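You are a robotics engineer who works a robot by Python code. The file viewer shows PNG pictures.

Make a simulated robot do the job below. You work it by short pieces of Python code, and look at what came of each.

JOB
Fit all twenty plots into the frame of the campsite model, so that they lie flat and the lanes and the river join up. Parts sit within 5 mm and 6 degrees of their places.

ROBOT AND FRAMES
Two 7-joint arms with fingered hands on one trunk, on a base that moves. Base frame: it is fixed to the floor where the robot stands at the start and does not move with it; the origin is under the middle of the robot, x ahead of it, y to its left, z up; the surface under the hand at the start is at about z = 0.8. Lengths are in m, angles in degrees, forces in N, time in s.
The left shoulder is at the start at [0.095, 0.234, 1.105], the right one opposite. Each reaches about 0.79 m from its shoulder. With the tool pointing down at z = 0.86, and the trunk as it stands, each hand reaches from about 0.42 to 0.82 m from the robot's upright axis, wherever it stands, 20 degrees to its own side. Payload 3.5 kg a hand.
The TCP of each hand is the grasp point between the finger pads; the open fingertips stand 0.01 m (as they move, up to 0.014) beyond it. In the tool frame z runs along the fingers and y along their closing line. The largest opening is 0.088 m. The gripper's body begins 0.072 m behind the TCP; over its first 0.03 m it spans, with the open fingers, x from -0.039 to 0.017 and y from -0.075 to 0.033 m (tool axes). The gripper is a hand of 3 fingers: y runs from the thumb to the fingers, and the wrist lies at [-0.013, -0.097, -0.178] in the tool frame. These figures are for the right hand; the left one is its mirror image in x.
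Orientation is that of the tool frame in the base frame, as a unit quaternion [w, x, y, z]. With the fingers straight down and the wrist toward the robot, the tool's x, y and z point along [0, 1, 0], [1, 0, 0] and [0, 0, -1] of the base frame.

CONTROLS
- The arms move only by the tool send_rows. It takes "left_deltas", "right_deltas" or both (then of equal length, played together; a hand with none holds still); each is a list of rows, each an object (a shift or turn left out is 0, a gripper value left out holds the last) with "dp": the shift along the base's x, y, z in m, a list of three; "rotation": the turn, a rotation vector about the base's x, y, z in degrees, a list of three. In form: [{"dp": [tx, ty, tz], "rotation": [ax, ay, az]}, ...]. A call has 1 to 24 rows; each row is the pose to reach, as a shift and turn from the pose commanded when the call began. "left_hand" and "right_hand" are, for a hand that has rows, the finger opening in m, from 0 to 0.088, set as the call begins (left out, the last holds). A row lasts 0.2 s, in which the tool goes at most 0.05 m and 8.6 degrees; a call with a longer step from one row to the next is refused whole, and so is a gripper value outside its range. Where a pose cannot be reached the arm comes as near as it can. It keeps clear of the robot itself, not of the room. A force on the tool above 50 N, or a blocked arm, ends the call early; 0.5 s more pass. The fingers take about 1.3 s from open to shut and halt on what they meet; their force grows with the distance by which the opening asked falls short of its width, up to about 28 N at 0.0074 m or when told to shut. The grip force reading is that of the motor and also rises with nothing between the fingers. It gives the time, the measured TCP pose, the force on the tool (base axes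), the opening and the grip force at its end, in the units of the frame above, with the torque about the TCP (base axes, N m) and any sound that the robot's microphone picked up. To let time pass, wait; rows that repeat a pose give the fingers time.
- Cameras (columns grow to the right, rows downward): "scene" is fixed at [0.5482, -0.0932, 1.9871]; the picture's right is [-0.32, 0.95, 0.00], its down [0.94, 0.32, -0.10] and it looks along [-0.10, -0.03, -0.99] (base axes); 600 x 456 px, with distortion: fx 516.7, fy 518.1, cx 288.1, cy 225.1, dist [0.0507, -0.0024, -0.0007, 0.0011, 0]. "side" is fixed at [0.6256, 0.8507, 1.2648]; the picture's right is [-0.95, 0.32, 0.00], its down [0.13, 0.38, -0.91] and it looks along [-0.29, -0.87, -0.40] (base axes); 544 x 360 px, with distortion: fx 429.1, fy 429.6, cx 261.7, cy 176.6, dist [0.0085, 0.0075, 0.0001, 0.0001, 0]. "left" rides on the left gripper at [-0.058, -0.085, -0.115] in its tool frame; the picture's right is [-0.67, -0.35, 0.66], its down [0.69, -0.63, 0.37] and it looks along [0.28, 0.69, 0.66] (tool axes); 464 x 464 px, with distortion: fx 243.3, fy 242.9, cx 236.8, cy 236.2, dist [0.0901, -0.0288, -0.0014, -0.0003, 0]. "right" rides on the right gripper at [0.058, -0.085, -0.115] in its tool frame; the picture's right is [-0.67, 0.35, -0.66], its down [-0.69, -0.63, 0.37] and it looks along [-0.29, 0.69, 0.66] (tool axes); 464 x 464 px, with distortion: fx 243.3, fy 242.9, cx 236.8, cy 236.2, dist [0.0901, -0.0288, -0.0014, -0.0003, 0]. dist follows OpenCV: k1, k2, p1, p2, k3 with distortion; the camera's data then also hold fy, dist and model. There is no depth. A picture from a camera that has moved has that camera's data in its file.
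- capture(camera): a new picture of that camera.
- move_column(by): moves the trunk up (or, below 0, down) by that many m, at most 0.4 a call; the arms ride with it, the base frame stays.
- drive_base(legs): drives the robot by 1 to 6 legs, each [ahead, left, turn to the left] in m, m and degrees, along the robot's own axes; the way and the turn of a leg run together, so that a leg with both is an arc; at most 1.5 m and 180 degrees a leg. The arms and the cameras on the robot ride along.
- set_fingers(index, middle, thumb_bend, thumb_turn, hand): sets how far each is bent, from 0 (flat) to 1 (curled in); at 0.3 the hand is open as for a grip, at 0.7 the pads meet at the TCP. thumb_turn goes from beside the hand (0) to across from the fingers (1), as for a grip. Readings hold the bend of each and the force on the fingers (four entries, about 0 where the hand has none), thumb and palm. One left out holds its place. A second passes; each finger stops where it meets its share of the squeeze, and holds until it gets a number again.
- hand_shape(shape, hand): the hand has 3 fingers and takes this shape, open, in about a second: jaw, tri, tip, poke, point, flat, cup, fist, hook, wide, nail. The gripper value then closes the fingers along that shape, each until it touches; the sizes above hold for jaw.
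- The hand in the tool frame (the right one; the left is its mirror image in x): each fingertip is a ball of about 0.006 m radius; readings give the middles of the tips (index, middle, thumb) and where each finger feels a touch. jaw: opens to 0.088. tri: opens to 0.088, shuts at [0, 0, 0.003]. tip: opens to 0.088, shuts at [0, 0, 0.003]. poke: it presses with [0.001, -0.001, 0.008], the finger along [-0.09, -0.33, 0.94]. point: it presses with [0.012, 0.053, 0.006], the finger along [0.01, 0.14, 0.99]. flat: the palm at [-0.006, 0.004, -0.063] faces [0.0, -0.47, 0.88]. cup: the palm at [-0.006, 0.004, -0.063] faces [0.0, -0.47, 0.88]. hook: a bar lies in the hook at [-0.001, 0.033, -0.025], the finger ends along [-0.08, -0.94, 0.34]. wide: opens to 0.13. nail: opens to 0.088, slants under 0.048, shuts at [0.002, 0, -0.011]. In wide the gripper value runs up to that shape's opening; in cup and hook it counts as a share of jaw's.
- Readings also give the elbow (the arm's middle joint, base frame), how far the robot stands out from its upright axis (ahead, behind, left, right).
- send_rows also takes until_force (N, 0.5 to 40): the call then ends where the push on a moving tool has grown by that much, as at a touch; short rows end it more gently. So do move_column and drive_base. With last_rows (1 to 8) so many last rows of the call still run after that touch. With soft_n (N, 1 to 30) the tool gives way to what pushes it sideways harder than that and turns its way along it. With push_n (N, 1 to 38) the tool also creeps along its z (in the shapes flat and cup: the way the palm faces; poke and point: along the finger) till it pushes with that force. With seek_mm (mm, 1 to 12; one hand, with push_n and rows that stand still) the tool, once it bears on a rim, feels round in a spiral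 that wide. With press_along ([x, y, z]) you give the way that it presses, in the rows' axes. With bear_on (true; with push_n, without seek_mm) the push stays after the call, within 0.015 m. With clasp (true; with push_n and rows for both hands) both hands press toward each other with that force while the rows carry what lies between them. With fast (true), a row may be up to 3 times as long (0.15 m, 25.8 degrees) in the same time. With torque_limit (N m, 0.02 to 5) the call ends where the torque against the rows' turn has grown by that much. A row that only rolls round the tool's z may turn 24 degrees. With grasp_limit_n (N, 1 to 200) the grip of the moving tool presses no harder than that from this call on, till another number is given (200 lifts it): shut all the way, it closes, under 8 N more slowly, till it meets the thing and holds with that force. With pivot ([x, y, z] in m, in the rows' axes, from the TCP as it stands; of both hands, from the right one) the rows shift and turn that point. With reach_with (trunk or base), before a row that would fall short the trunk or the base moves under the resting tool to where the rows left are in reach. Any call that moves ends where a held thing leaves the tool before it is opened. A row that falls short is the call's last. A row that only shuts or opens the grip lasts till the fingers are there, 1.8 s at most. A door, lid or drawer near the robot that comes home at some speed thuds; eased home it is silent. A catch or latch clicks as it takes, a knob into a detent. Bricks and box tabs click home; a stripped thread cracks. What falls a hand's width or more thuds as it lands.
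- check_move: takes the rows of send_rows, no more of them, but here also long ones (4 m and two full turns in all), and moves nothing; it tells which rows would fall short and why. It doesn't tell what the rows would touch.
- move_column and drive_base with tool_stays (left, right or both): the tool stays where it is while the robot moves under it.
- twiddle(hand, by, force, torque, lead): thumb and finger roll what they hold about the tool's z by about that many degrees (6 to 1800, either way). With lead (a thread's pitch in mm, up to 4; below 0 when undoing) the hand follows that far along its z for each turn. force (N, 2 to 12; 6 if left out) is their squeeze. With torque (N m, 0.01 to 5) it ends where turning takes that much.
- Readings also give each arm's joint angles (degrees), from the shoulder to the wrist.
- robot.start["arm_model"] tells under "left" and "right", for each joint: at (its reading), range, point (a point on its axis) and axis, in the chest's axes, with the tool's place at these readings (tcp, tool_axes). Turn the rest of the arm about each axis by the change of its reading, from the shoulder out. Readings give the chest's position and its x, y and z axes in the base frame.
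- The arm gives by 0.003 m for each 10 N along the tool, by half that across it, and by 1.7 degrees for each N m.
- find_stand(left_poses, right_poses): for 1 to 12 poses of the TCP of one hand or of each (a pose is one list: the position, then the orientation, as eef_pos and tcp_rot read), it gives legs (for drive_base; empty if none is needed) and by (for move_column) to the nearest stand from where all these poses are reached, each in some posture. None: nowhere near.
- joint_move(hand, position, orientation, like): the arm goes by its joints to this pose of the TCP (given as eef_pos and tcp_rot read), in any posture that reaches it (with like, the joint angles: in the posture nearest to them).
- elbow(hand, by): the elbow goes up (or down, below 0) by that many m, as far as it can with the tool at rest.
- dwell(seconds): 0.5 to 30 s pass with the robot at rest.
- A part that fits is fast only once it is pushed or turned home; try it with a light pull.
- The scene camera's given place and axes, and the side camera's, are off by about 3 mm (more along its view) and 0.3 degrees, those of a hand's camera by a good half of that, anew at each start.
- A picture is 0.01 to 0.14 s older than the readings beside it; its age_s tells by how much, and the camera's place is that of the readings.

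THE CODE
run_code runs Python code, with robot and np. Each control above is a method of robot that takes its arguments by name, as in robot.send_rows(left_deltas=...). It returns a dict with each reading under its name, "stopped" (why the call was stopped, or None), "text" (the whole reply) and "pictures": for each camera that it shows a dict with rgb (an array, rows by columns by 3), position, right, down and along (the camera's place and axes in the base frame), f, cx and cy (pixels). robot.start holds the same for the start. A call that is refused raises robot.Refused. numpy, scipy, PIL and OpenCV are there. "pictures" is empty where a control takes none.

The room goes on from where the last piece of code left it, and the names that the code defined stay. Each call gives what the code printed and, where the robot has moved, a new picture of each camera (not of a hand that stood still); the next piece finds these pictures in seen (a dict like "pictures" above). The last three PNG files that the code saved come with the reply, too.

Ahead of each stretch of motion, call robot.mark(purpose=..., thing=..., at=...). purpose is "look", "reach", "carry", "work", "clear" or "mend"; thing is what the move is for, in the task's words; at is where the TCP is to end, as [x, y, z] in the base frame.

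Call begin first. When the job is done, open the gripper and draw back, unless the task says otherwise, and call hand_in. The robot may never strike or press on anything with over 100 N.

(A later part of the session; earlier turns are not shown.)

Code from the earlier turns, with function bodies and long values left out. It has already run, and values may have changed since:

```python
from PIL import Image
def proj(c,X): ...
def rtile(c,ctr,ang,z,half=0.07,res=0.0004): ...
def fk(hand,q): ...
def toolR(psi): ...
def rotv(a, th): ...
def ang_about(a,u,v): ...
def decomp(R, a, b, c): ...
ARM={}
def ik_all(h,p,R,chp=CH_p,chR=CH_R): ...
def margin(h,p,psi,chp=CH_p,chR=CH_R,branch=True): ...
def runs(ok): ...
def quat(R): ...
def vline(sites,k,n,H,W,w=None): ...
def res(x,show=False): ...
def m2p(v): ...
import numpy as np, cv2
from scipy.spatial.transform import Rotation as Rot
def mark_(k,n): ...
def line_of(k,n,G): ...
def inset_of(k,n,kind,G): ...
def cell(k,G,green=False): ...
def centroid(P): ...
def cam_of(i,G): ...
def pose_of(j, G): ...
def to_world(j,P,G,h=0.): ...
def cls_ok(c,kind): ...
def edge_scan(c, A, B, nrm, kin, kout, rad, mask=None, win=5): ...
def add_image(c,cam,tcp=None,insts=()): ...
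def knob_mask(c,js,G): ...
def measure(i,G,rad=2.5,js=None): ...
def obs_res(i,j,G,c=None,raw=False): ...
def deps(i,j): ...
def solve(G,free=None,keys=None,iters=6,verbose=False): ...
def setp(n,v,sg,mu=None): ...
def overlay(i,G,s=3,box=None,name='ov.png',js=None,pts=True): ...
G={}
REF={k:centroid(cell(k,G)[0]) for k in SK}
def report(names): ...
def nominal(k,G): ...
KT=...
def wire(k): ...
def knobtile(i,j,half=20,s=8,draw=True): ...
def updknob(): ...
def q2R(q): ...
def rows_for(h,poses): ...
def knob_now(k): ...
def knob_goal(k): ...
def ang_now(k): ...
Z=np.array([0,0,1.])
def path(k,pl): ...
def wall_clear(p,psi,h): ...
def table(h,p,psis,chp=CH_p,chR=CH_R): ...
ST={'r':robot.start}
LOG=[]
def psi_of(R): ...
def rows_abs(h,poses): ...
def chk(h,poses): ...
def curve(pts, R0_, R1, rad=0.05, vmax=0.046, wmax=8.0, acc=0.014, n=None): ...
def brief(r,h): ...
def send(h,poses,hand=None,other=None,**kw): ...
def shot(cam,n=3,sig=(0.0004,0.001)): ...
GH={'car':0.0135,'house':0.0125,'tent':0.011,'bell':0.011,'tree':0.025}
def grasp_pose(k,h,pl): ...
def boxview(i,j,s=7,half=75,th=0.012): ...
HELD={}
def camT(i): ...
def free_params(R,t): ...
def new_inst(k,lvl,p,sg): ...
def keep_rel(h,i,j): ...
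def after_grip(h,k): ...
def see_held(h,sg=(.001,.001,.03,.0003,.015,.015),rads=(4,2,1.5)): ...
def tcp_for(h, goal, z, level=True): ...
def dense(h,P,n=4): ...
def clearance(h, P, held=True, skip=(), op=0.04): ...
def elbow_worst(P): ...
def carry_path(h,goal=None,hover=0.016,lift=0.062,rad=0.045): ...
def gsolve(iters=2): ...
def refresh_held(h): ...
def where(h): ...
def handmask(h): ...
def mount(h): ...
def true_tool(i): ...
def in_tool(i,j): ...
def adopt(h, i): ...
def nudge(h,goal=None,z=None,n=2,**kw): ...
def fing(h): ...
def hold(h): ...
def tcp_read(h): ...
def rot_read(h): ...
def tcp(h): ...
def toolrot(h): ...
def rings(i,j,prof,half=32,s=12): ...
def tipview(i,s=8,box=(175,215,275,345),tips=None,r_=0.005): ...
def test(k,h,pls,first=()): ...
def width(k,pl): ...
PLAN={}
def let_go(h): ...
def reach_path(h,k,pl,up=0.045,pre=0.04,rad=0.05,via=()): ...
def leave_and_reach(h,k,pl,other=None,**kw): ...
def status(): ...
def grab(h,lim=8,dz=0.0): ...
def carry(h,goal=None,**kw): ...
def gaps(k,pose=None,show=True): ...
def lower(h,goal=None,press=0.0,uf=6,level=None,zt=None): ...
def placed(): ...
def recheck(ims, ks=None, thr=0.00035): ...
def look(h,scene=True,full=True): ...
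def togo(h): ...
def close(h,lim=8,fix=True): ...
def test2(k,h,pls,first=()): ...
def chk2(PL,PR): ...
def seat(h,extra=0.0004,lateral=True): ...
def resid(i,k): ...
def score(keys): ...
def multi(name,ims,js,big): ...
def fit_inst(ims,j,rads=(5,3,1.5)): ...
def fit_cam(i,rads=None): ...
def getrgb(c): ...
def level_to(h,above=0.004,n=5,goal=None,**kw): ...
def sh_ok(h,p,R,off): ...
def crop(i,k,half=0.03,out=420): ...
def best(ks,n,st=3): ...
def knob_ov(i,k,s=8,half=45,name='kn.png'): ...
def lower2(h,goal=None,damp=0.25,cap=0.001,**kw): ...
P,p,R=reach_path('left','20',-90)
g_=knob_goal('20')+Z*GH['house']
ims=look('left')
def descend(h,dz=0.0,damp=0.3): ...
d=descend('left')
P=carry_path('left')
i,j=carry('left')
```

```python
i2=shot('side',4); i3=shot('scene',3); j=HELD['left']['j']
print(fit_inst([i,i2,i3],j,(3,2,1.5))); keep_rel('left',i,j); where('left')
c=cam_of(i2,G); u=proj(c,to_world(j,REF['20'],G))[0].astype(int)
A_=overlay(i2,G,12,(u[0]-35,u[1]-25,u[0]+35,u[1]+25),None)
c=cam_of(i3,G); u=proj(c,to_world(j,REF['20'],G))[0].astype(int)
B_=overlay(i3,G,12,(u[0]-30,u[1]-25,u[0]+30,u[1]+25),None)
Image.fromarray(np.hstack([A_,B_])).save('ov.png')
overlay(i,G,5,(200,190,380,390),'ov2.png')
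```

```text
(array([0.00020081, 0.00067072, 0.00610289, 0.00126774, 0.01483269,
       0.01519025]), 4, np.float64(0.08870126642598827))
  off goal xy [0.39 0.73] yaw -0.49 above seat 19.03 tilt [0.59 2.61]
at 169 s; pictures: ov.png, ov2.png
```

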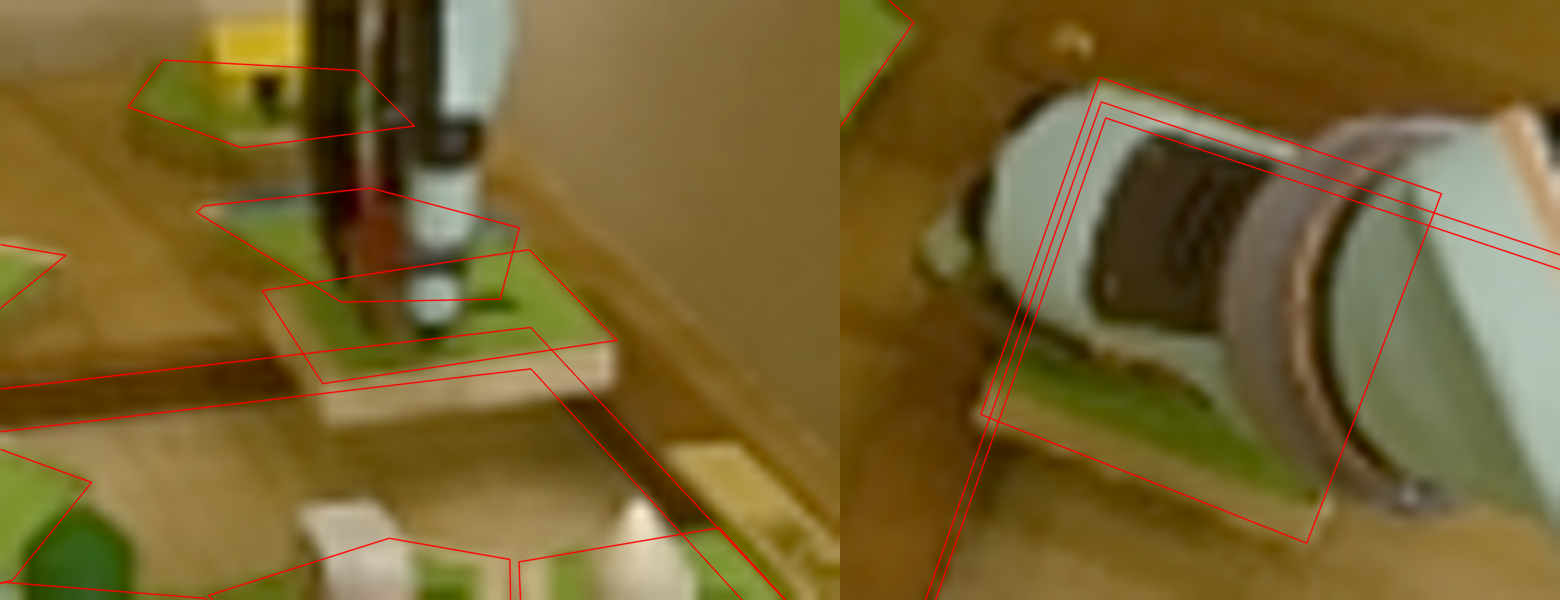

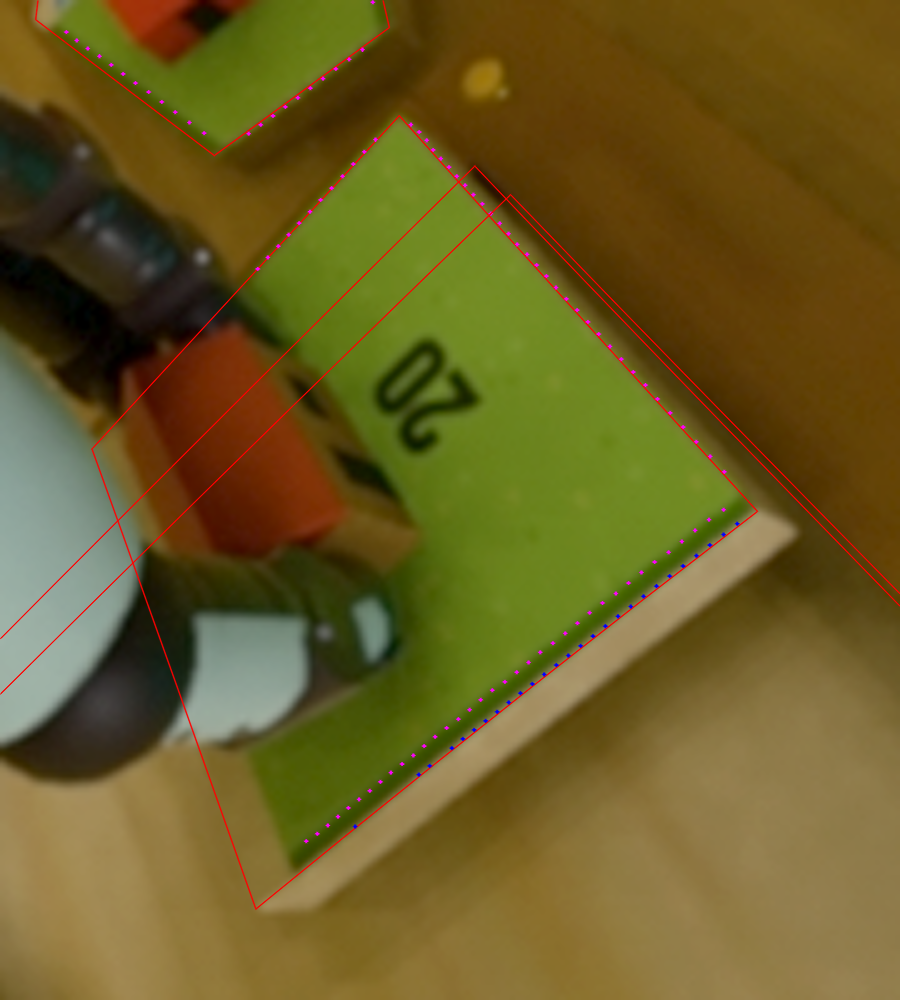

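```python
i,j=lower2('left',damp=0.4,cap=0.0016)
overlay(i,G,5,(200,190,400,400),'ov2.png')
```

```text
every row is in reach
t=171.0 stopped: None | left [0.2977, -0.2577, 0.8318] psi -91.27 err [-1.  -0.   2.3] [0.21 0.32 0.17] F [0.2, 0.3, -0.5] gap 0.0229 grip 8.1 q [107, 2, -90, 91, 80, -46, 43] elb [0.3714, 0.108, 1.0952] out 0.527 {}
  fingers [4.2, 3.3, 0.0, 0.0, 7.5, 0.0] [[-0.0048, 0.0159, 0.0031], [0.009, 0.0151, 0.0039], [0.0005, -0.02, 0.0025]] [[-0.0051, 0.0119, 0.0034], [0.009, 0.0118, 0.0044], [0.0, -0.0158, 0.0017]]
  cam 89 corr [-1.  -0.1  0.1  1.7 -0.4 -0.3] sd [0.05 0.13 0.11 0.74 0.76 0.47] n 18 rms 0.07
  held 20 slip [ 0.1 -0.   1.9 -0.  -3.4 -3.7] sd [ 0.19  0.68  3.92  1.25 14.59 11.07] n 4 rms 0.01
  off goal xy [ 0.41 -0.31] yaw 0.08 above seat 0.31 tilt [-0.15 -0.08]
  gaps 20 {'B': [1.2, 1.1], 'R': [0.5, 0.4]}
  knob in tool [ 0.8 -2.4 11.3]
at 171 s; pictures: scene, left, side, ov2.png
```

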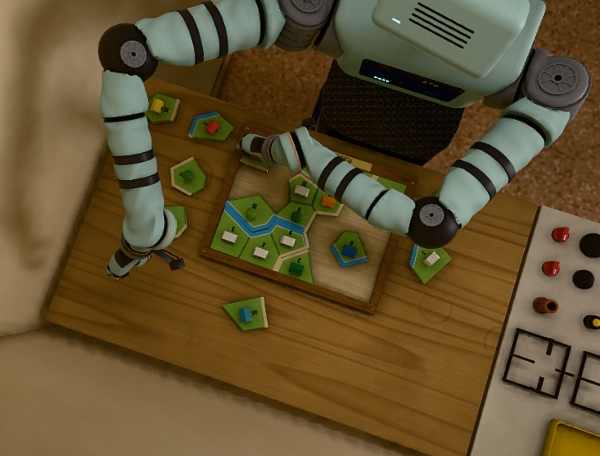

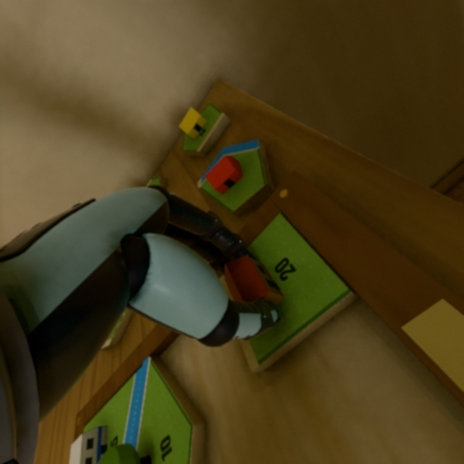

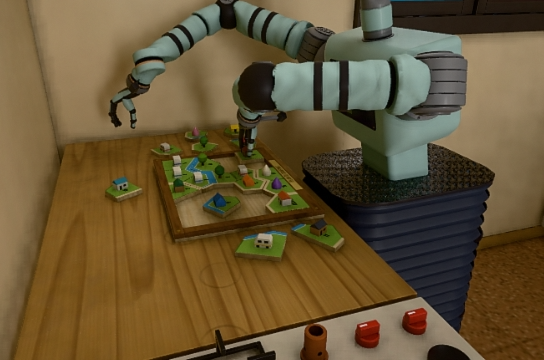

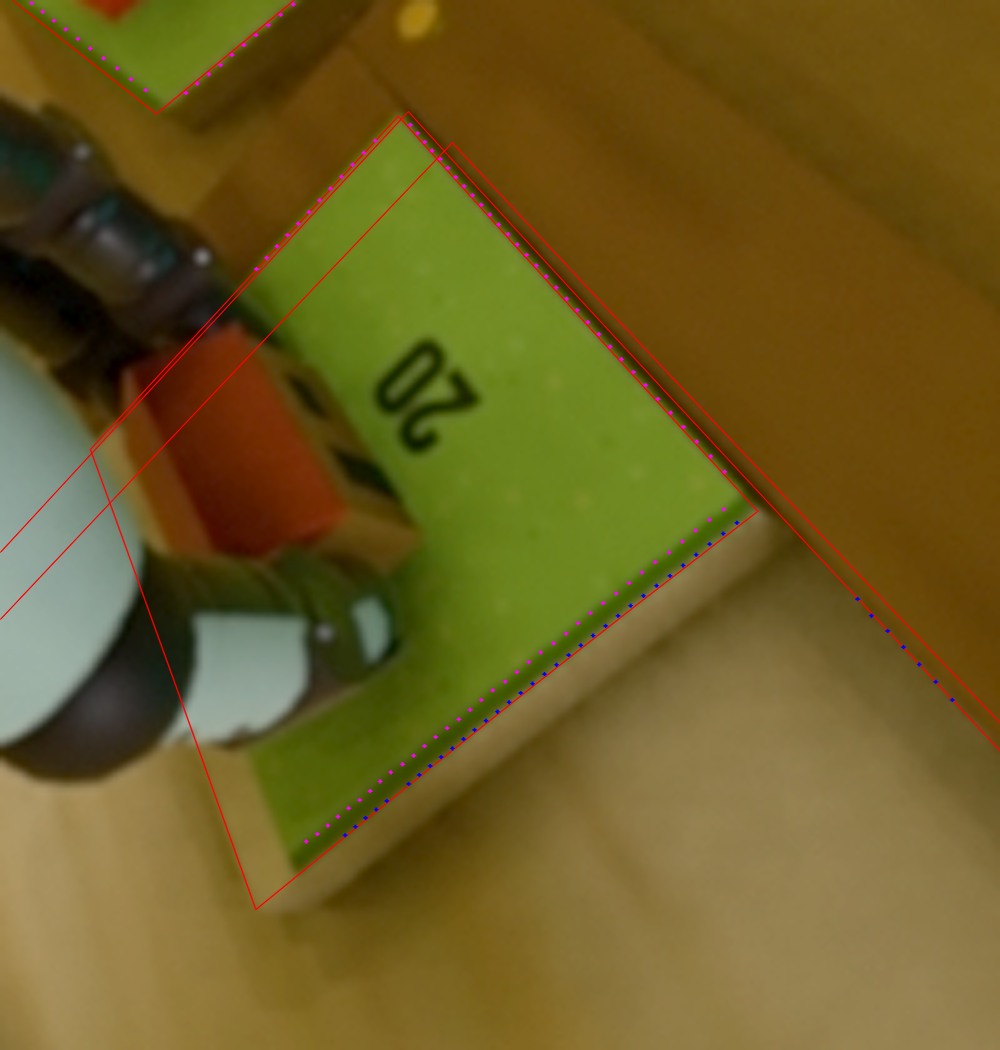

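```python
adopt('left',i)
P,p,R=reach_path('left','11',-90); print(len(P),clearance('left',P,False,skip=('11',),op=0.044))
g_=knob_goal('11')+Z*GH['house']; print(chk('left',P[::2]+[(p,R),(p+Z*0.07,R),(g_+Z*0.06,toolR(-90)),(g_,toolR(-90))]))
r=leave_and_reach('left','11',-90)
ims=look('left'); togo('left'); knob_ov(ims[0],'11')
```

```text
15 (0.0227, '16')
every row is in reach
15 every row is in reach (0.0227, '16') 
t=176.6 stopped: None | left [0.2766, 0.1809, 0.8484] psi -149.49 err [-2.1 -0.2  3.1] [-0.14  0.07  0.02] F [0.1, -0.4, 0.8] gap 0.0441 grip 0.2 q [82, 78, -83, 134, 141, -78, -66] elb [0.2742, 0.4789, 1.1192] out 0.524 {}
  cam 90 corr [-0.8  0.1  0.1 -0.8  0.2  0.1] sd [0.07 0.07 0.11 0.55 1.15 0.45] n 22 rms 0.06
 3:(0.4,-0.2,-0.1°) 4:(0.3,0.3,-0.3°) 5:(-1.3,1.6,-0.6°) 6:(-0.1,-0.7,0.5°) 8:(0.4,-0.2,-0.2°) 9:(-0.0,-0.4,-0.5°) 10:(-1.5,0.1,0.1°) 13:(0.9,-0.4,0.4°) 16:(-0.1,0.6,0.1°) 17:(-0.2,1.4,-0.4°) 18:(0.4,-0.9,-0.8°) 20:(0.6,-0.6,0.3°)
  to go (tool axes, mm) [ 0.5 -0.1 24. ] turn [ 0.6 -0.1  0. ]
at 177 s; pictures: scene, left, side, kn.png
```

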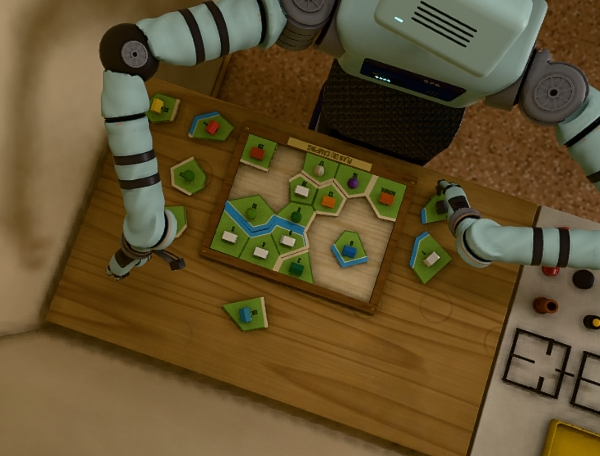

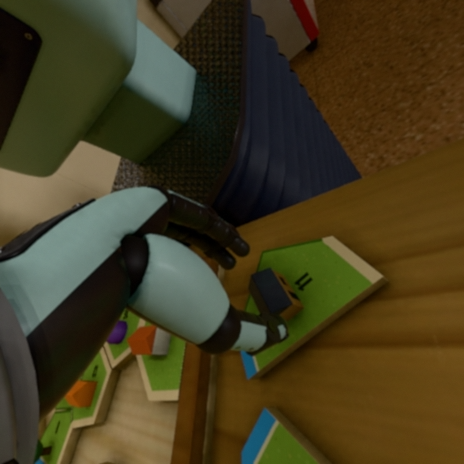

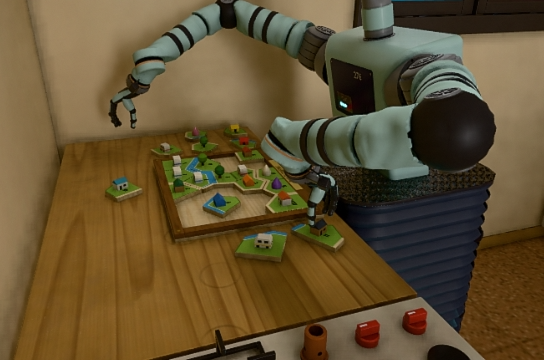

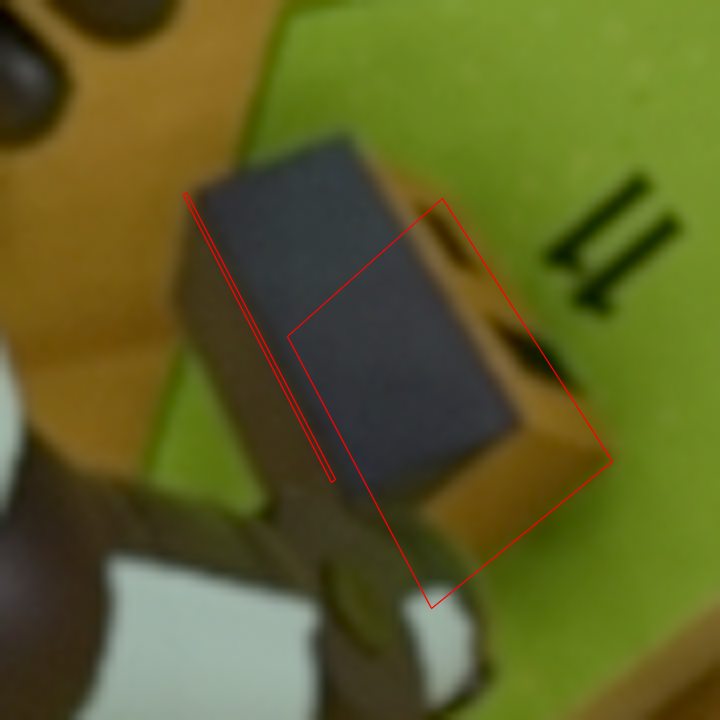

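```python
d=descend('left')
assert np.abs(d).max()<0.003
i,j=close('left')
overlay(i,G,4,(180,160,420,420),'ov.png')
P=carry_path('left'); print(len(P),chk('left',P+[(P[-1][0]-Z*0.019,P[-1][1])]),clearance('left',P,op=0.028))
```

```text
t=177.6 stopped: None | left [0.2777, 0.1806, 0.8232] psi -149.49 err [-1.2 -0.2  1.9] [-0.1   0.07  0.01] F [0.0, 0.6, -0.4] gap 0.0441 grip 0.1 q [79, 75, -85, 133, 136, -76, -66] elb [0.279, 0.4756, 1.101] out 0.524 {}
  cam 92 corr [-0.3 -0.8 -0.3 -0.9  0.1  0.9] sd [0.05 0.07 0.09 0.64 1.21 0.65] n 15 rms 0.11
  to go (tool axes, mm) [ 0.5  0.  -0.9] turn [-0.1  0.1 -0. ]
t=179.1 stopped: None | left [0.2776, 0.1796, 0.8227] psi -149.49 err [-1.5 -0.8  0.5] [ 0.1  -0.11  0.02] F [0.1, -0.9, -0.5] gap 0.0242 grip 8.3 q [79, 75, -85, 133, 136, -76, -66] elb [0.2771, 0.477, 1.1018] out 0.524 {}
  fingers [4.9, 2.1, 0.0, 0.0, 7.2, 0.0] [[-0.0062, 0.0176, 0.0025], [0.0092, 0.0188, 0.003], [0.0006, -0.0192, 0.0021]] [[-0.0049, 0.013, 0.003], [0.0092, 0.0123, 0.0026], [-0.0004, -0.0145, 0.002]]
  cam 93 corr [-1.8 -0.8  0.  -0.2  0.5 -0.2] sd [0.09 0.23 0.28 1.08 1.38 0.87] n 8 rms 0.05
  held 11 moved [-1.  -0.6] turn -0.30 dz 0.15 tilt [-0.02  0.19] sd [0.11 0.13 2.95 0.19 6.54 3.51] n 6 rms 0.05 knob in tool [ 1.7 -1.3 11.2]
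13 every row is in reach (0.0211, '6')
at 179 s; pictures: scene, left, side, ov.png
```

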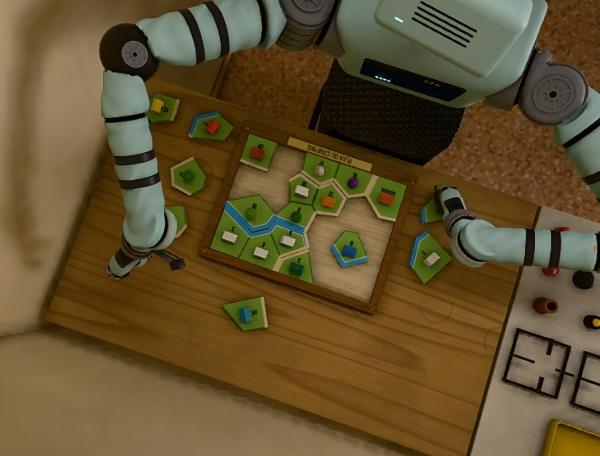

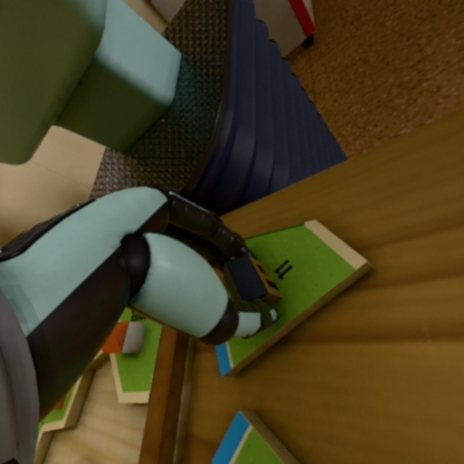

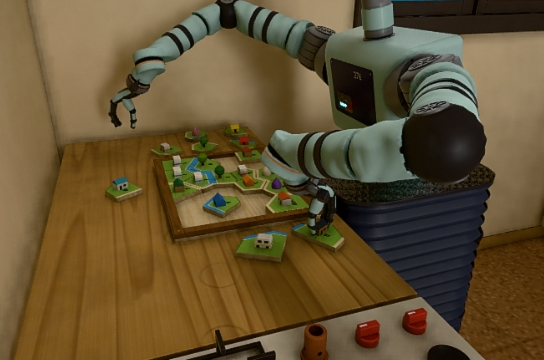

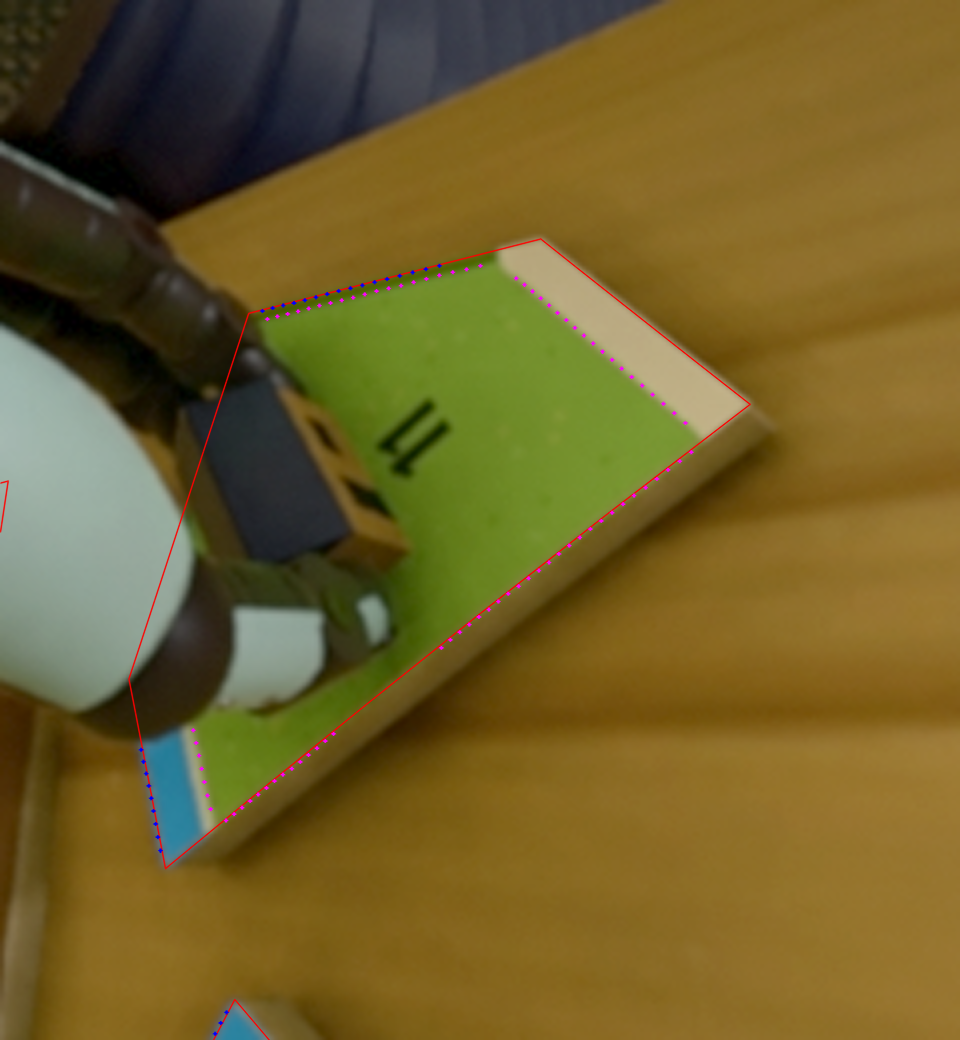

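```python
i,j=carry('left'); print((in_tool(i,j)*1000).round(1))
overlay(i,G,2.5,None,'ov.png')
```

```text
13 (0.0211, '6')  every row is in reach
t=182.2 stopped: None | left [0.401, 0.0618, 0.8521] psi -89.66 err [-2.1 -0.3  2.9] [-0.19  0.09  0.07] F [0.2, 0.2, -0.6] gap 0.0239 grip 8.4 q [93, 64, -90, 123, 106, -41, -6] elb [0.3291, 0.4196, 1.1247] out 0.525 {}
  fingers [4.9, 2.5, 0.0, 0.1, 7.5, 0.1] [[-0.0062, 0.0176, 0.0025], [0.0092, 0.0188, 0.003], [0.0006, -0.0192, 0.0021]] [[-0.0055, 0.0132, 0.0026], [0.0097, 0.0123, 0.0025], [-0.0001, -0.015, 0.0019]]
  cam 94 corr [ 1.2 -0.  -0.9  1.2 -1.1  0.6] sd [0.06 0.05 0.09 0.36 0.59 0.34] n 45 rms 0.15
  held 11 slip [ 0.  -0.5 -4.  -0.5 36.3  5.1] sd [0.12 0.26 4.34 0.34 8.62 8.65] n 6 rms 0.13
  off goal xy [-0.76 -1.42] yaw -0.18 above seat 20.19 tilt [1.52 0.5 ]
 3:(0.4,-0.3,-0.1°) 4:(0.3,0.3,-0.3°) 5:(-1.3,1.6,-0.6°) 6:(-0.1,-0.7,0.6°) 8:(0.5,-0.2,-0.2°) 9:(-0.0,-0.4,-0.5°) 10:(-1.5,0.1,0.1°) 13:(0.9,-0.5,0.6°) 16:(-0.1,0.6,0.1°) 17:(-0.2,1.3,-0.6°) 18:(0.4,-0.9,-0.8°) 20:(0.7,-0.5,0.3°)
  off goal xy [-0.77 -1.42] yaw -0.17 above seat 20.17 tilt [1.54 0.47]
  gaps 11 {'L': [0.8, 0.8], '6': [0.9, 1.6], 'A': [0.8, 0.9]}
[ 1.6 -0.7 11.6]
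at 182 s; pictures: scene, left, side, ov.png
```

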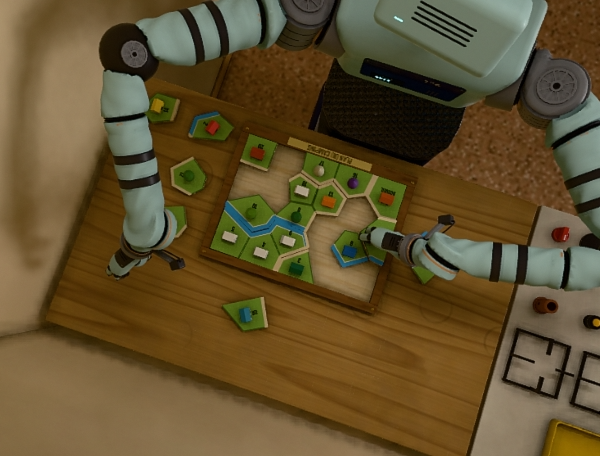

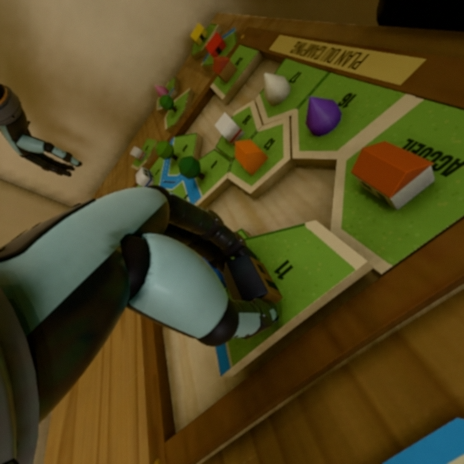

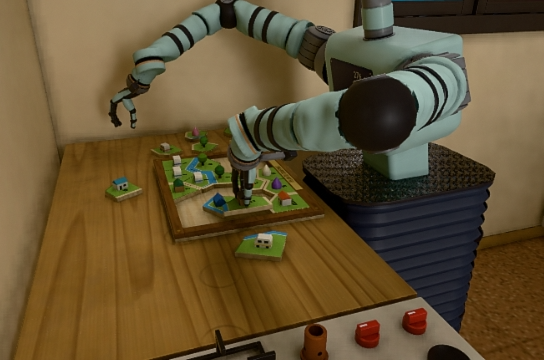

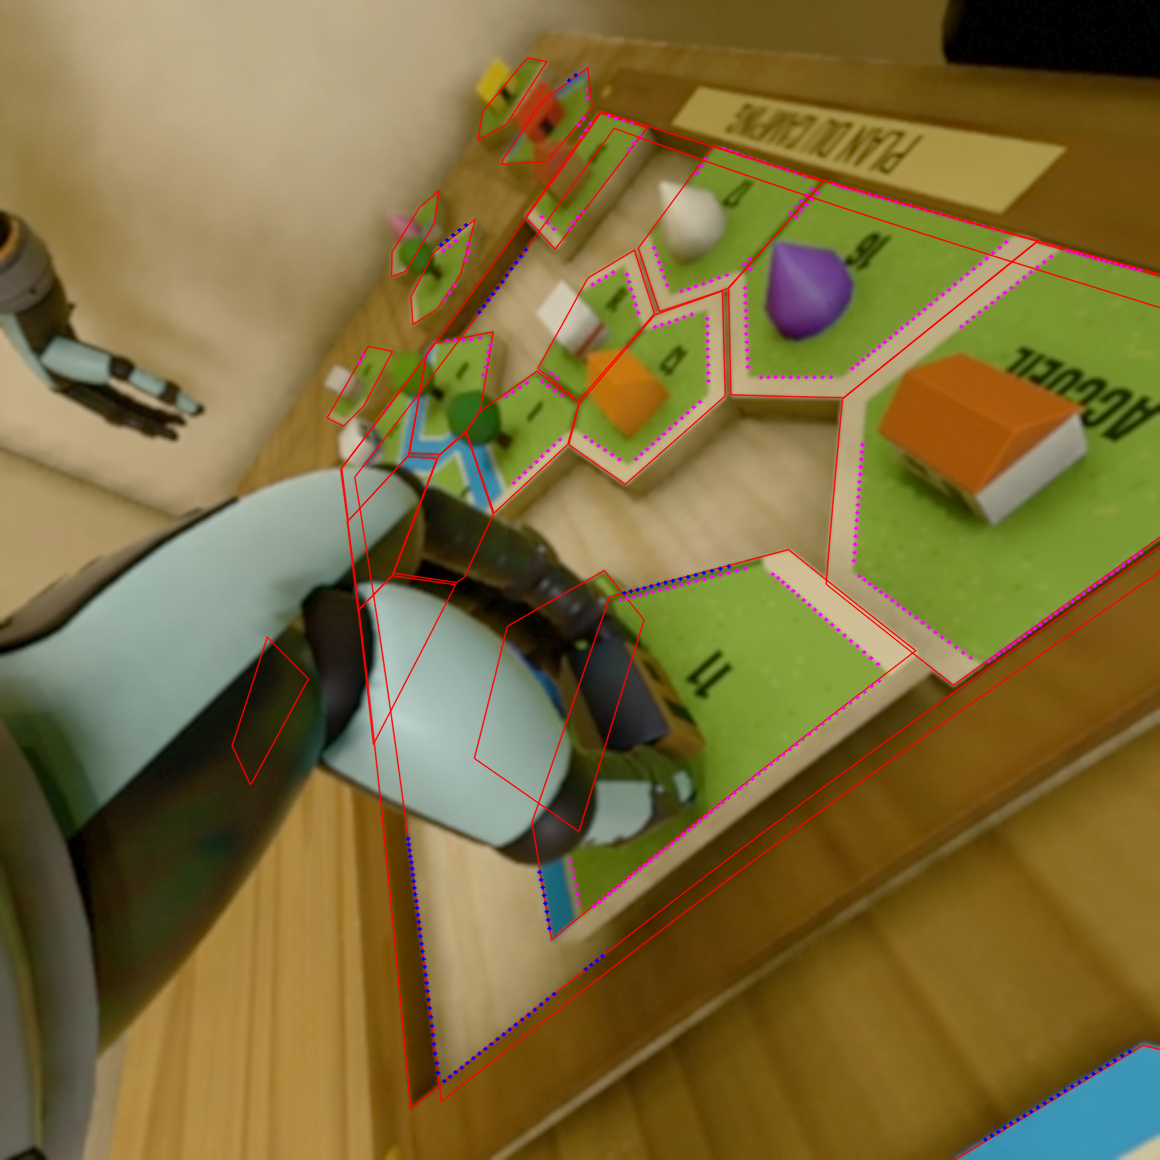

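```python
i,j=lower2('left',damp=0.3,cap=0.0016)
```

```text
every row is in reach
t=183.9 stopped: None | left [0.4014, 0.0634, 0.8313] psi -89.55 err [-2.2  0.   2.8] [0.09 0.1  0.01] F [0.2, -1.4, 2.9] gap 0.0241 grip 7.9 q [89, 63, -90, 122, 102, -38, -9] elb [0.3303, 0.421, 1.1097] out 0.525 {}
  fingers [5.2, 2.9, 0.0, 0.1, 7.6, 0.0] [[-0.0049, 0.0163, 0.0032], [0.009, 0.0167, 0.0035], [0.0006, -0.0192, 0.0021]] [[-0.005, 0.0131, 0.0029], [0.009, 0.013, 0.0035], [-0.0001, -0.0145, 0.0038]]
  cam 95 corr [-0.8 -0.1  0.3 -0.1 -0.1 -0.1] sd [0.05 0.03 0.07 0.34 0.52 0.35] n 41 rms 0.15
  held 11 slip [-0.   1.1  3.1  1.   2.3  9.9] sd [0.12 0.27 4.35 0.33 8.47 8.42] n 6 rms 0.24
  off goal xy [0.7  0.24] yaw -0.03 above seat -0.14 tilt [0.34 0.58]
  gaps 11 {'L': [0.5, 0.6], '6': [0.7, 1.4], 'A': [1.5, 1.6]}
  knob in tool [ 1.6 -1.8 10.6]
at 184 s; pictures: scene, left, side
```

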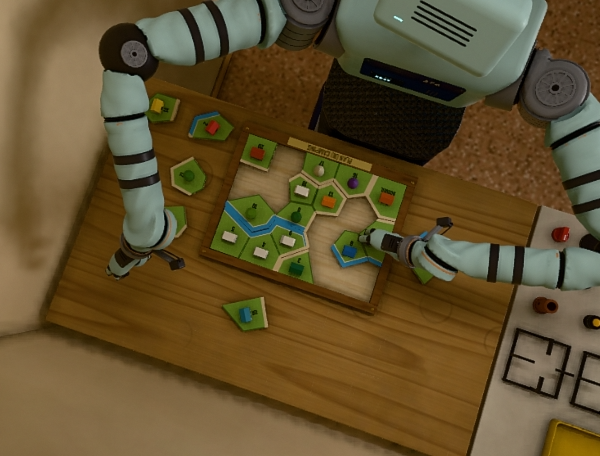

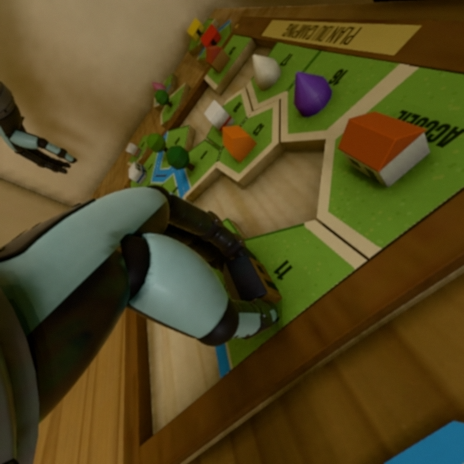

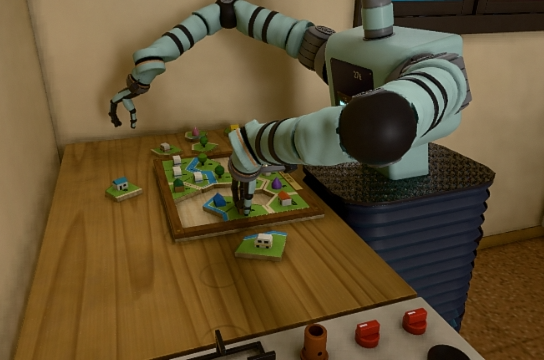

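```python
adopt('left',i)
r=ST['r']; chp=np.array(r['chest position']); chR=np.array(r['chest axes']).T
def sh3(h,p,R,off):
    Rz=Rot.from_euler('z',off[2],degrees=True).as_matrix(); cp=Rz@chp+[off[0],off[1],0]; cR=Rz@chR
    r_=ik_all(h,p,R,cp,cR)
    w=p+R@np.array([0.013 if h=='left' else -0.013,-0.097,-0.178]); d=np.linalg.norm(w-(cp+cR@ARM[h]['S']))
    if r_ is None: return -99,d
    q,e,mg,W=r_; el=(e-cp)@Rz
    ok=(e[:,2]>0.97)&(el[:,1]*(1 if h=='left' else -1)>0.08)&(q[:,5]*np.sign(ARM[h]['at'][5])>0)
    if h=='right': ok&=e[:,1]>-0.52
    return np.where(ok,mg,-98).max(),d
def job_m(k,h,pl,off,pick=True):
    p,R=grasp_pose(k,h,pl); g_=knob_goal(k)+Z*GH[KT[k]]; out=[]
    for a,b in ([(p,R)] if pick else [])+[(g_,toolR(pl))]:
        x=[sh3(h,a+Z*z,b,off) for z in(0,0.05)]; out.append((min(x[0][0],x[1][0]),x[0][1]))
    return out
J=[('15','right',0,False),('14','right',0,True),('2','right',-90,True),('19','right',-90,True),('12','right',-90,True),('7','right',-100,True),('1','left',-90,True)]
res=[]
for dx in(-0.09,-0.11,-0.13,-0.15,-0.17):
    for dy in(0,0.03,0.06,0.09):
        o=(dx,dy,0); m=[job_m(k,h,pl,o,pk) for k,h,pl,pk in J]
        print(o,' | '.join(k[0]+' '+' '.join('%d/%.2f'%x for x in mm) for k,mm in zip(J,m)))
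for k,pl in(('14',-90),('2',-180),('2',0)): print(k,pl,[job_m(k,'right',pl,o) for o in((0,0,0),(-0.12,0.03,0))])
```

```text
(-0.09, 0, 0) 15 0/0.30 | 14 18/0.33 0/0.30 | 2 -99/0.25 25/0.58 | 19 30/0.49 18/0.33 | 12 20/0.35 36/0.49 | 7 31/0.42 38/0.52 | 1 19/0.34 50/0.53
(-0.09, 0.03, 0) 15 3/0.30 | 14 22/0.35 0/0.29 | 2 1/0.26 33/0.56 | 19 31/0.49 16/0.32 | 12 27/0.37 41/0.47 | 7 35/0.44 38/0.50 | 1 19/0.34 49/0.54
(-0.09, 0.06, 0) 15 7/0.31 | 14 27/0.37 0/0.29 | 2 6/0.28 37/0.55 | 19 31/0.50 14/0.31 | 12 31/0.39 40/0.45 | 7 39/0.46 40/0.49 | 1 20/0.34 47/0.54
(-0.09, 0.09, 0) 15 12/0.32 | 14 29/0.39 2/0.30 | 2 10/0.30 36/0.54 | 19 32/0.51 12/0.31 | 12 29/0.40 41/0.43 | 7 44/0.48 39/0.48 | 1 21/0.35 44/0.55
(-0.11, 0, 0) 15 4/0.31 | 14 21/0.35 4/0.31 | 2 1/0.26 -99/0.60 | 19 32/0.51 23/0.35 | 12 23/0.37 35/0.51 | 7 33/0.43 37/0.53 | 1 24/0.36 49/0.55
(-0.11, 0.03, 0) 15 6/0.32 | 14 24/0.36 3/0.31 | 2 4/0.28 27/0.58 | 19 32/0.51 20/0.34 | 12 30/0.39 40/0.49 | 7 35/0.45 38/0.52 | 1 24/0.36 47/0.56
(-0.11, 0.06, 0) 15 9/0.33 | 14 25/0.38 3/0.31 | 2 9/0.29 35/0.57 | 19 33/0.52 18/0.33 | 12 28/0.40 40/0.47 | 7 40/0.47 38/0.51 | 1 24/0.36 43/0.56
(-0.11, 0.09, 0) 15 14/0.34 | 14 28/0.40 5/0.32 | 2 13/0.31 37/0.56 | 19 34/0.53 16/0.33 | 12 30/0.42 39/0.45 | 7 43/0.49 38/0.49 | 1 26/0.36 38/0.57
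(-0.13, 0, 0) 15 7/0.33 | 14 19/0.36 7/0.33 | 2 4/0.28 -99/0.61 | 19 33/0.53 27/0.37 | 12 27/0.39 33/0.52 | 7 33/0.45 35/0.55 | 1 29/0.38 39/0.57
(-0.13, 0.03, 0) 15 9/0.34 | 14 20/0.38 6/0.33 | 2 8/0.29 -99/0.60 | 19 34/0.53 24/0.36 | 12 30/0.40 39/0.50 | 7 36/0.47 38/0.54 | 1 29/0.38 35/0.57
(-0.13, 0.06, 0) 15 12/0.34 | 14 21/0.40 7/0.33 | 2 12/0.31 21/0.59 | 19 35/0.54 22/0.35 | 12 27/0.42 40/0.48 | 7 40/0.49 38/0.52 | 1 29/0.38 29/0.58
(-0.13, 0.09, 0) 15 17/0.35 | 14 21/0.42 8/0.34 | 2 16/0.33 35/0.57 | 19 37/0.55 21/0.34 | 12 30/0.43 39/0.47 | 7 43/0.51 38/0.51 | 1 30/0.38 15/0.59
(-0.15, 0, 0) 15 11/0.35 | 14 18/0.38 11/0.35 | 2 8/0.29 -99/0.63 | 19 35/0.55 32/0.39 | 12 31/0.41 32/0.53 | 7 34/0.46 32/0.57 | 1 34/0.40 16/0.59
(-0.15, 0.03, 0) 15 13/0.36 | 14 20/0.39 10/0.35 | 2 11/0.31 -99/0.62 | 19 36/0.55 29/0.38 | 12 29/0.42 37/0.52 | 7 36/0.48 36/0.55 | 1 34/0.40 -99/0.59
(-0.15, 0.06, 0) 15 16/0.36 | 14 21/0.41 10/0.35 | 2 15/0.32 -99/0.60 | 19 37/0.56 27/0.37 | 12 28/0.43 39/0.50 | 7 41/0.50 38/0.54 | 1 34/0.40 -99/0.60
(-0.15, 0.09, 0) 15 20/0.37 | 14 24/0.43 12/0.36 | 2 20/0.34 -99/0.59 | 19 39/0.57 26/0.36 | 12 30/0.45 40/0.48 | 7 42/0.52 38/0.53 | 1 35/0.40 -99/0.61
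(-0.17, 0, 0) 15 14/0.37 | 14 21/0.40 14/0.37 | 2 11/0.31 -99/0.65 | 19 37/0.57 35/0.40 | 12 32/0.42 30/0.55 | 7 33/0.48 24/0.58 | 1 39/0.41 -99/0.61
(-0.17, 0.03, 0) 15 16/0.38 | 14 22/0.41 14/0.37 | 2 15/0.32 -99/0.63 | 19 37/0.57 34/0.39 | 12 26/0.44 36/0.53 | 7 38/0.50 34/0.57 | 1 39/0.41 -99/0.61
(-0.17, 0.06, 0) 15 19/0.38 | 14 23/0.43 14/0.37 | 2 19/0.34 -99/0.62 | 19 32/0.58 32/0.39 | 12 27/0.45 38/0.52 | 7 43/0.52 37/0.56 | 1 39/0.42 -99/0.62
(-0.17, 0.09, 0) 15 24/0.39 | 14 25/0.45 16/0.37 | 2 23/0.35 -99/0.61 | 19 22/0.59 30/0.38 | 12 31/0.47 37/0.50 | 7 43/0.53 36/0.55 | 1 41/0.42 -99/0.63
14 -90 [[(np.float64(31.126352858554753), np.float64(0.3944358806625571)), (np.float64(15.819832461442502), np.float64(0.3212515432243096))], [(np.float64(39.56027744317407), np.float64(0.5011601252002847)), (np.float64(34.51951613813728), np.float64(0.4175635455925162))]]
2 -180 [[(-99, np.float64(0.23098850618891023)), (np.float64(42.06335885679127), np.float64(0.5587514821721238))], [(np.float64(21.024848512809), np.float64(0.3441141780945404)), (-99, np.float64(0.6598503428066416))]]
2 0 [[(np.float64(12.735532310067981), np.float64(0.31007443141509766)), (np.float64(21.945542788360285), np.float64(0.3790940721546168))], [(np.float64(36.81002418118817), np.float64(0.4064443322363206)), (np.float64(31.965550066065035), np.float64(0.47107491083188346))]]
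at 184 s; pictures: none, as the robot has not moved
```

```python
print(ST['r']['right_joint angles'],ARM['right']['at'],ARM['right']['rng'].tolist())
for L in LOG[::3]: print(L['clock'],np.round(L['right_eef_pos'],2),round(psi_of(q2R(L['right_tcp_rot']))),np.round(L['right_joint angles']).astype(int).tolist()) if L['clock']<92 else None
cp=chp+[-0.12,0.03,0]
table('right',[0.272,-0.379,0.823],[-106,-60,-16,20,50,74],cp,chR)
table('right',[0.27,-0.511,0.823],[-179,-140,-110,-88],cp,chR)
table('right',[0.366,-0.19,0.831],[-90,-45,0],cp,chR)
table('right',[0.491,-0.025,0.831],[-90,-45,0],cp,chR)
```

```text
[111.7, 75.5, -117.5, 89.2, -127.7, 63.8, -108.8] [ 119.99   69.57  -81.7   106.35 -124.52   91.92 -141.61] [[-66.0, 170.0], [-23.0, 147.0], [-147.0, 147.0], [2.0, 144.0], [-164.0, 164.0], [-164.0, 164.0], [-172.0, 172.0]]
4.0 [ 0.52 -0.51  0.88] -71 [91, 92, -96, 99, -144, 90, -98]
11.3 [ 0.47 -0.12  0.85] 0 [97, 60, -95, 130, -163, 87, -102]
14.3 [ 0.47 -0.13  0.84] 3 [94, 61, -96, 129, -164, 84, -103]
21.0 [ 0.66 -0.51  0.88] -70 [90, 64, -92, 52, -135, 83, -117]
28.3 [ 0.41 -0.13  0.86] -60 [110, 43, -100, 126, -144, 124, -57]
35.8 [ 0.65 -0.39  0.84] -54 [97, 63, -103, 76, -136, 77, -102]
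41.4 [ 0.44 -0.22  0.85] -75 [107, 58, -106, 124, -144, 119, -57]
48.0 [ 0.66 -0.27  0.83] -6 [96, 62, -100, 85, -131, 50, -124]
59.4 [ 0.69 -0.04  0.85] -41 [105, 13, -100, 39, -132, 89, -110]
66.5 [ 0.29 -0.03  0.85] -23 [119, 16, -102, 138, -147, 116, -48]
74.1 [ 0.62 -0.41  0.9 ] -40 [112, 76, -118, 90, -128, 64, -109]
81.4 [ 0.62 -0.41  0.9 ] -40 [112, 76, -118, 89, -128, 64, -109]
89.3 [ 0.62 -0.41  0.9 ] -40 [112, 76, -118, 89, -128, 64, -109]
right [0.272, -0.379, 0.823]
   -106 q4=119 | elbow z 1.11..1.23 best [ 104   82 -121  120 -137  105  -48] e[ 0.14 -0.45  1.18] | elbow z 1.05..1.23 best [  47   81  -53  120  116 -142 -149] e[ 0.09 -0.48  1.08]
    -60 q4=133 | elbow z 0.92..1.20 best [   2   58   -2  134  151  133 -140] e[-0.02 -0.46  0.95] | elbow z 0.92..1.20 best [  39   95  -55  134   71 -101  156] e[ 0.04 -0.5   1.13]
    -16 q4=133 | elbow z 0.93..1.18 best [ 92 -12 119 134 117 109  54] e[ 0.23 -0.08  1.02] | elbow z 0.93..1.23 best [-18 118 -14 134  28 -45 125] e[ 0.04 -0.48  1.23]
     20 q4=123 | elbow z 0.93..1.22 best [  34  113  -65  124 -131    9 -141] e[-0.   -0.49  1.21] | elbow z 0.93..1.23 best [ -3 118 -32 124  -7  -6 106] e[ 0.02 -0.48  1.23]
     50 q4=112 | elbow z 0.92..1.22 best [-14 114 -17 112 -22  26  81] e[ 0.03 -0.48  1.21] | elbow z 0.92..1.21 best [-23  85  13 112 123 -51 -38] e[-0.05 -0.5   1.09]
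     74 q4=102 | elbow z 0.92..1.21 best [ -5  85   0 103 -81  71  83] e[-0.02 -0.5   1.08] | elbow z 0.92..1.20 best [   3   55   19  103  129 -111  -32] e[-0.02 -0.45  0.95]
right [0.27, -0.511, 0.823]
   -179 q4= 73 | elbow z 0.95..1.18 best [  80   85  -99   74 -111  119  -41] e[ 0.12 -0.47  1.14] | elbow z 0.96..1.18 best [  92   18  117   74  -85 -108  142] e[ 0.27 -0.23  1.06]
   -140 q4= 92 | elbow z 0.92..1.20 best [  87   90 -106   92 -127  109  -55] e[ 0.1  -0.47  1.16] | elbow z 0.92..1.19 best [ 96   6 117  92 -95 -73  91] e[ 0.27 -0.17  1.06]
   -110 q4=105 | elbow z 0.98..1.20 best [ 101   95 -123  106 -137   94  -63] e[ 0.08 -0.48  1.18] | elbow z 0.93..1.18 best [101   2 123 106 -85 -48  42] e[ 0.27 -0.14  1.08]
    -88 q4=113 | elbow z 0.92..1.20 best [   4   50   16  113  140  141 -150] e[-0.02 -0.44  0.92] | elbow z 0.92..1.20 best [   1   60   11  113   74 -135  145] e[-0.03 -0.47  0.96]
right [0.366, -0.19, 0.831]
    -90 q4=102 | elbow z 1.09..1.25 best [ 108   48 -112  103 -129  110  -51] e[ 0.25 -0.31  1.17] | elbow z 1.06..1.23 best [  90   51  -89  103  124 -135 -148] e[ 0.24 -0.34  1.1 ]
    -45 q4=120 | elbow z 0.92..1.26 best [ 119   53 -127  120 -143   84  -60] e[ 0.23 -0.32  1.21] | elbow z 0.92..1.26 best [  46   46  -42  120   87 -154  163] e[ 0.15 -0.38  0.95]
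      0 q4=126 | elbow z 1.11..1.24 best [ 111   71 -124  127 -160   59  -89] e[ 0.18 -0.4   1.2 ] | elbow z 0.93..1.25 best [ 81  76 -89 127  57 -72 109] e[ 0.16 -0.44  1.12]
right [0.491, -0.025, 0.831]
    -90 q4= 24 | elbow z 1.03..1.09 best [ 106    1 -121   25 -112  116  -87] e[ 0.25 -0.08  1.09] | elbow z 1.03..1.09 best [  86  -14   18   25    7 -136  162] e[ 0.22 -0.06  1.03]
    -45 q4= 70 | elbow z 0.92..1.20 best [ 111   22 -112   71 -128   88  -84] e[ 0.27 -0.17  1.15] | elbow z 0.92..1.20 best [  71   14  -46   71   64 -134  142] e[ 0.24 -0.19  0.97]
      0 q4= 86 | elbow z 0.93..1.23 best [ 112   35 -115   87 -133   55  -98] e[ 0.27 -0.24  1.17] | elbow z 0.93..1.23 best [ 93  39 -88  87  70 -74 103] e[ 0.26 -0.28  1.09]
at 184 s; pictures: none, as the robot has not moved
```

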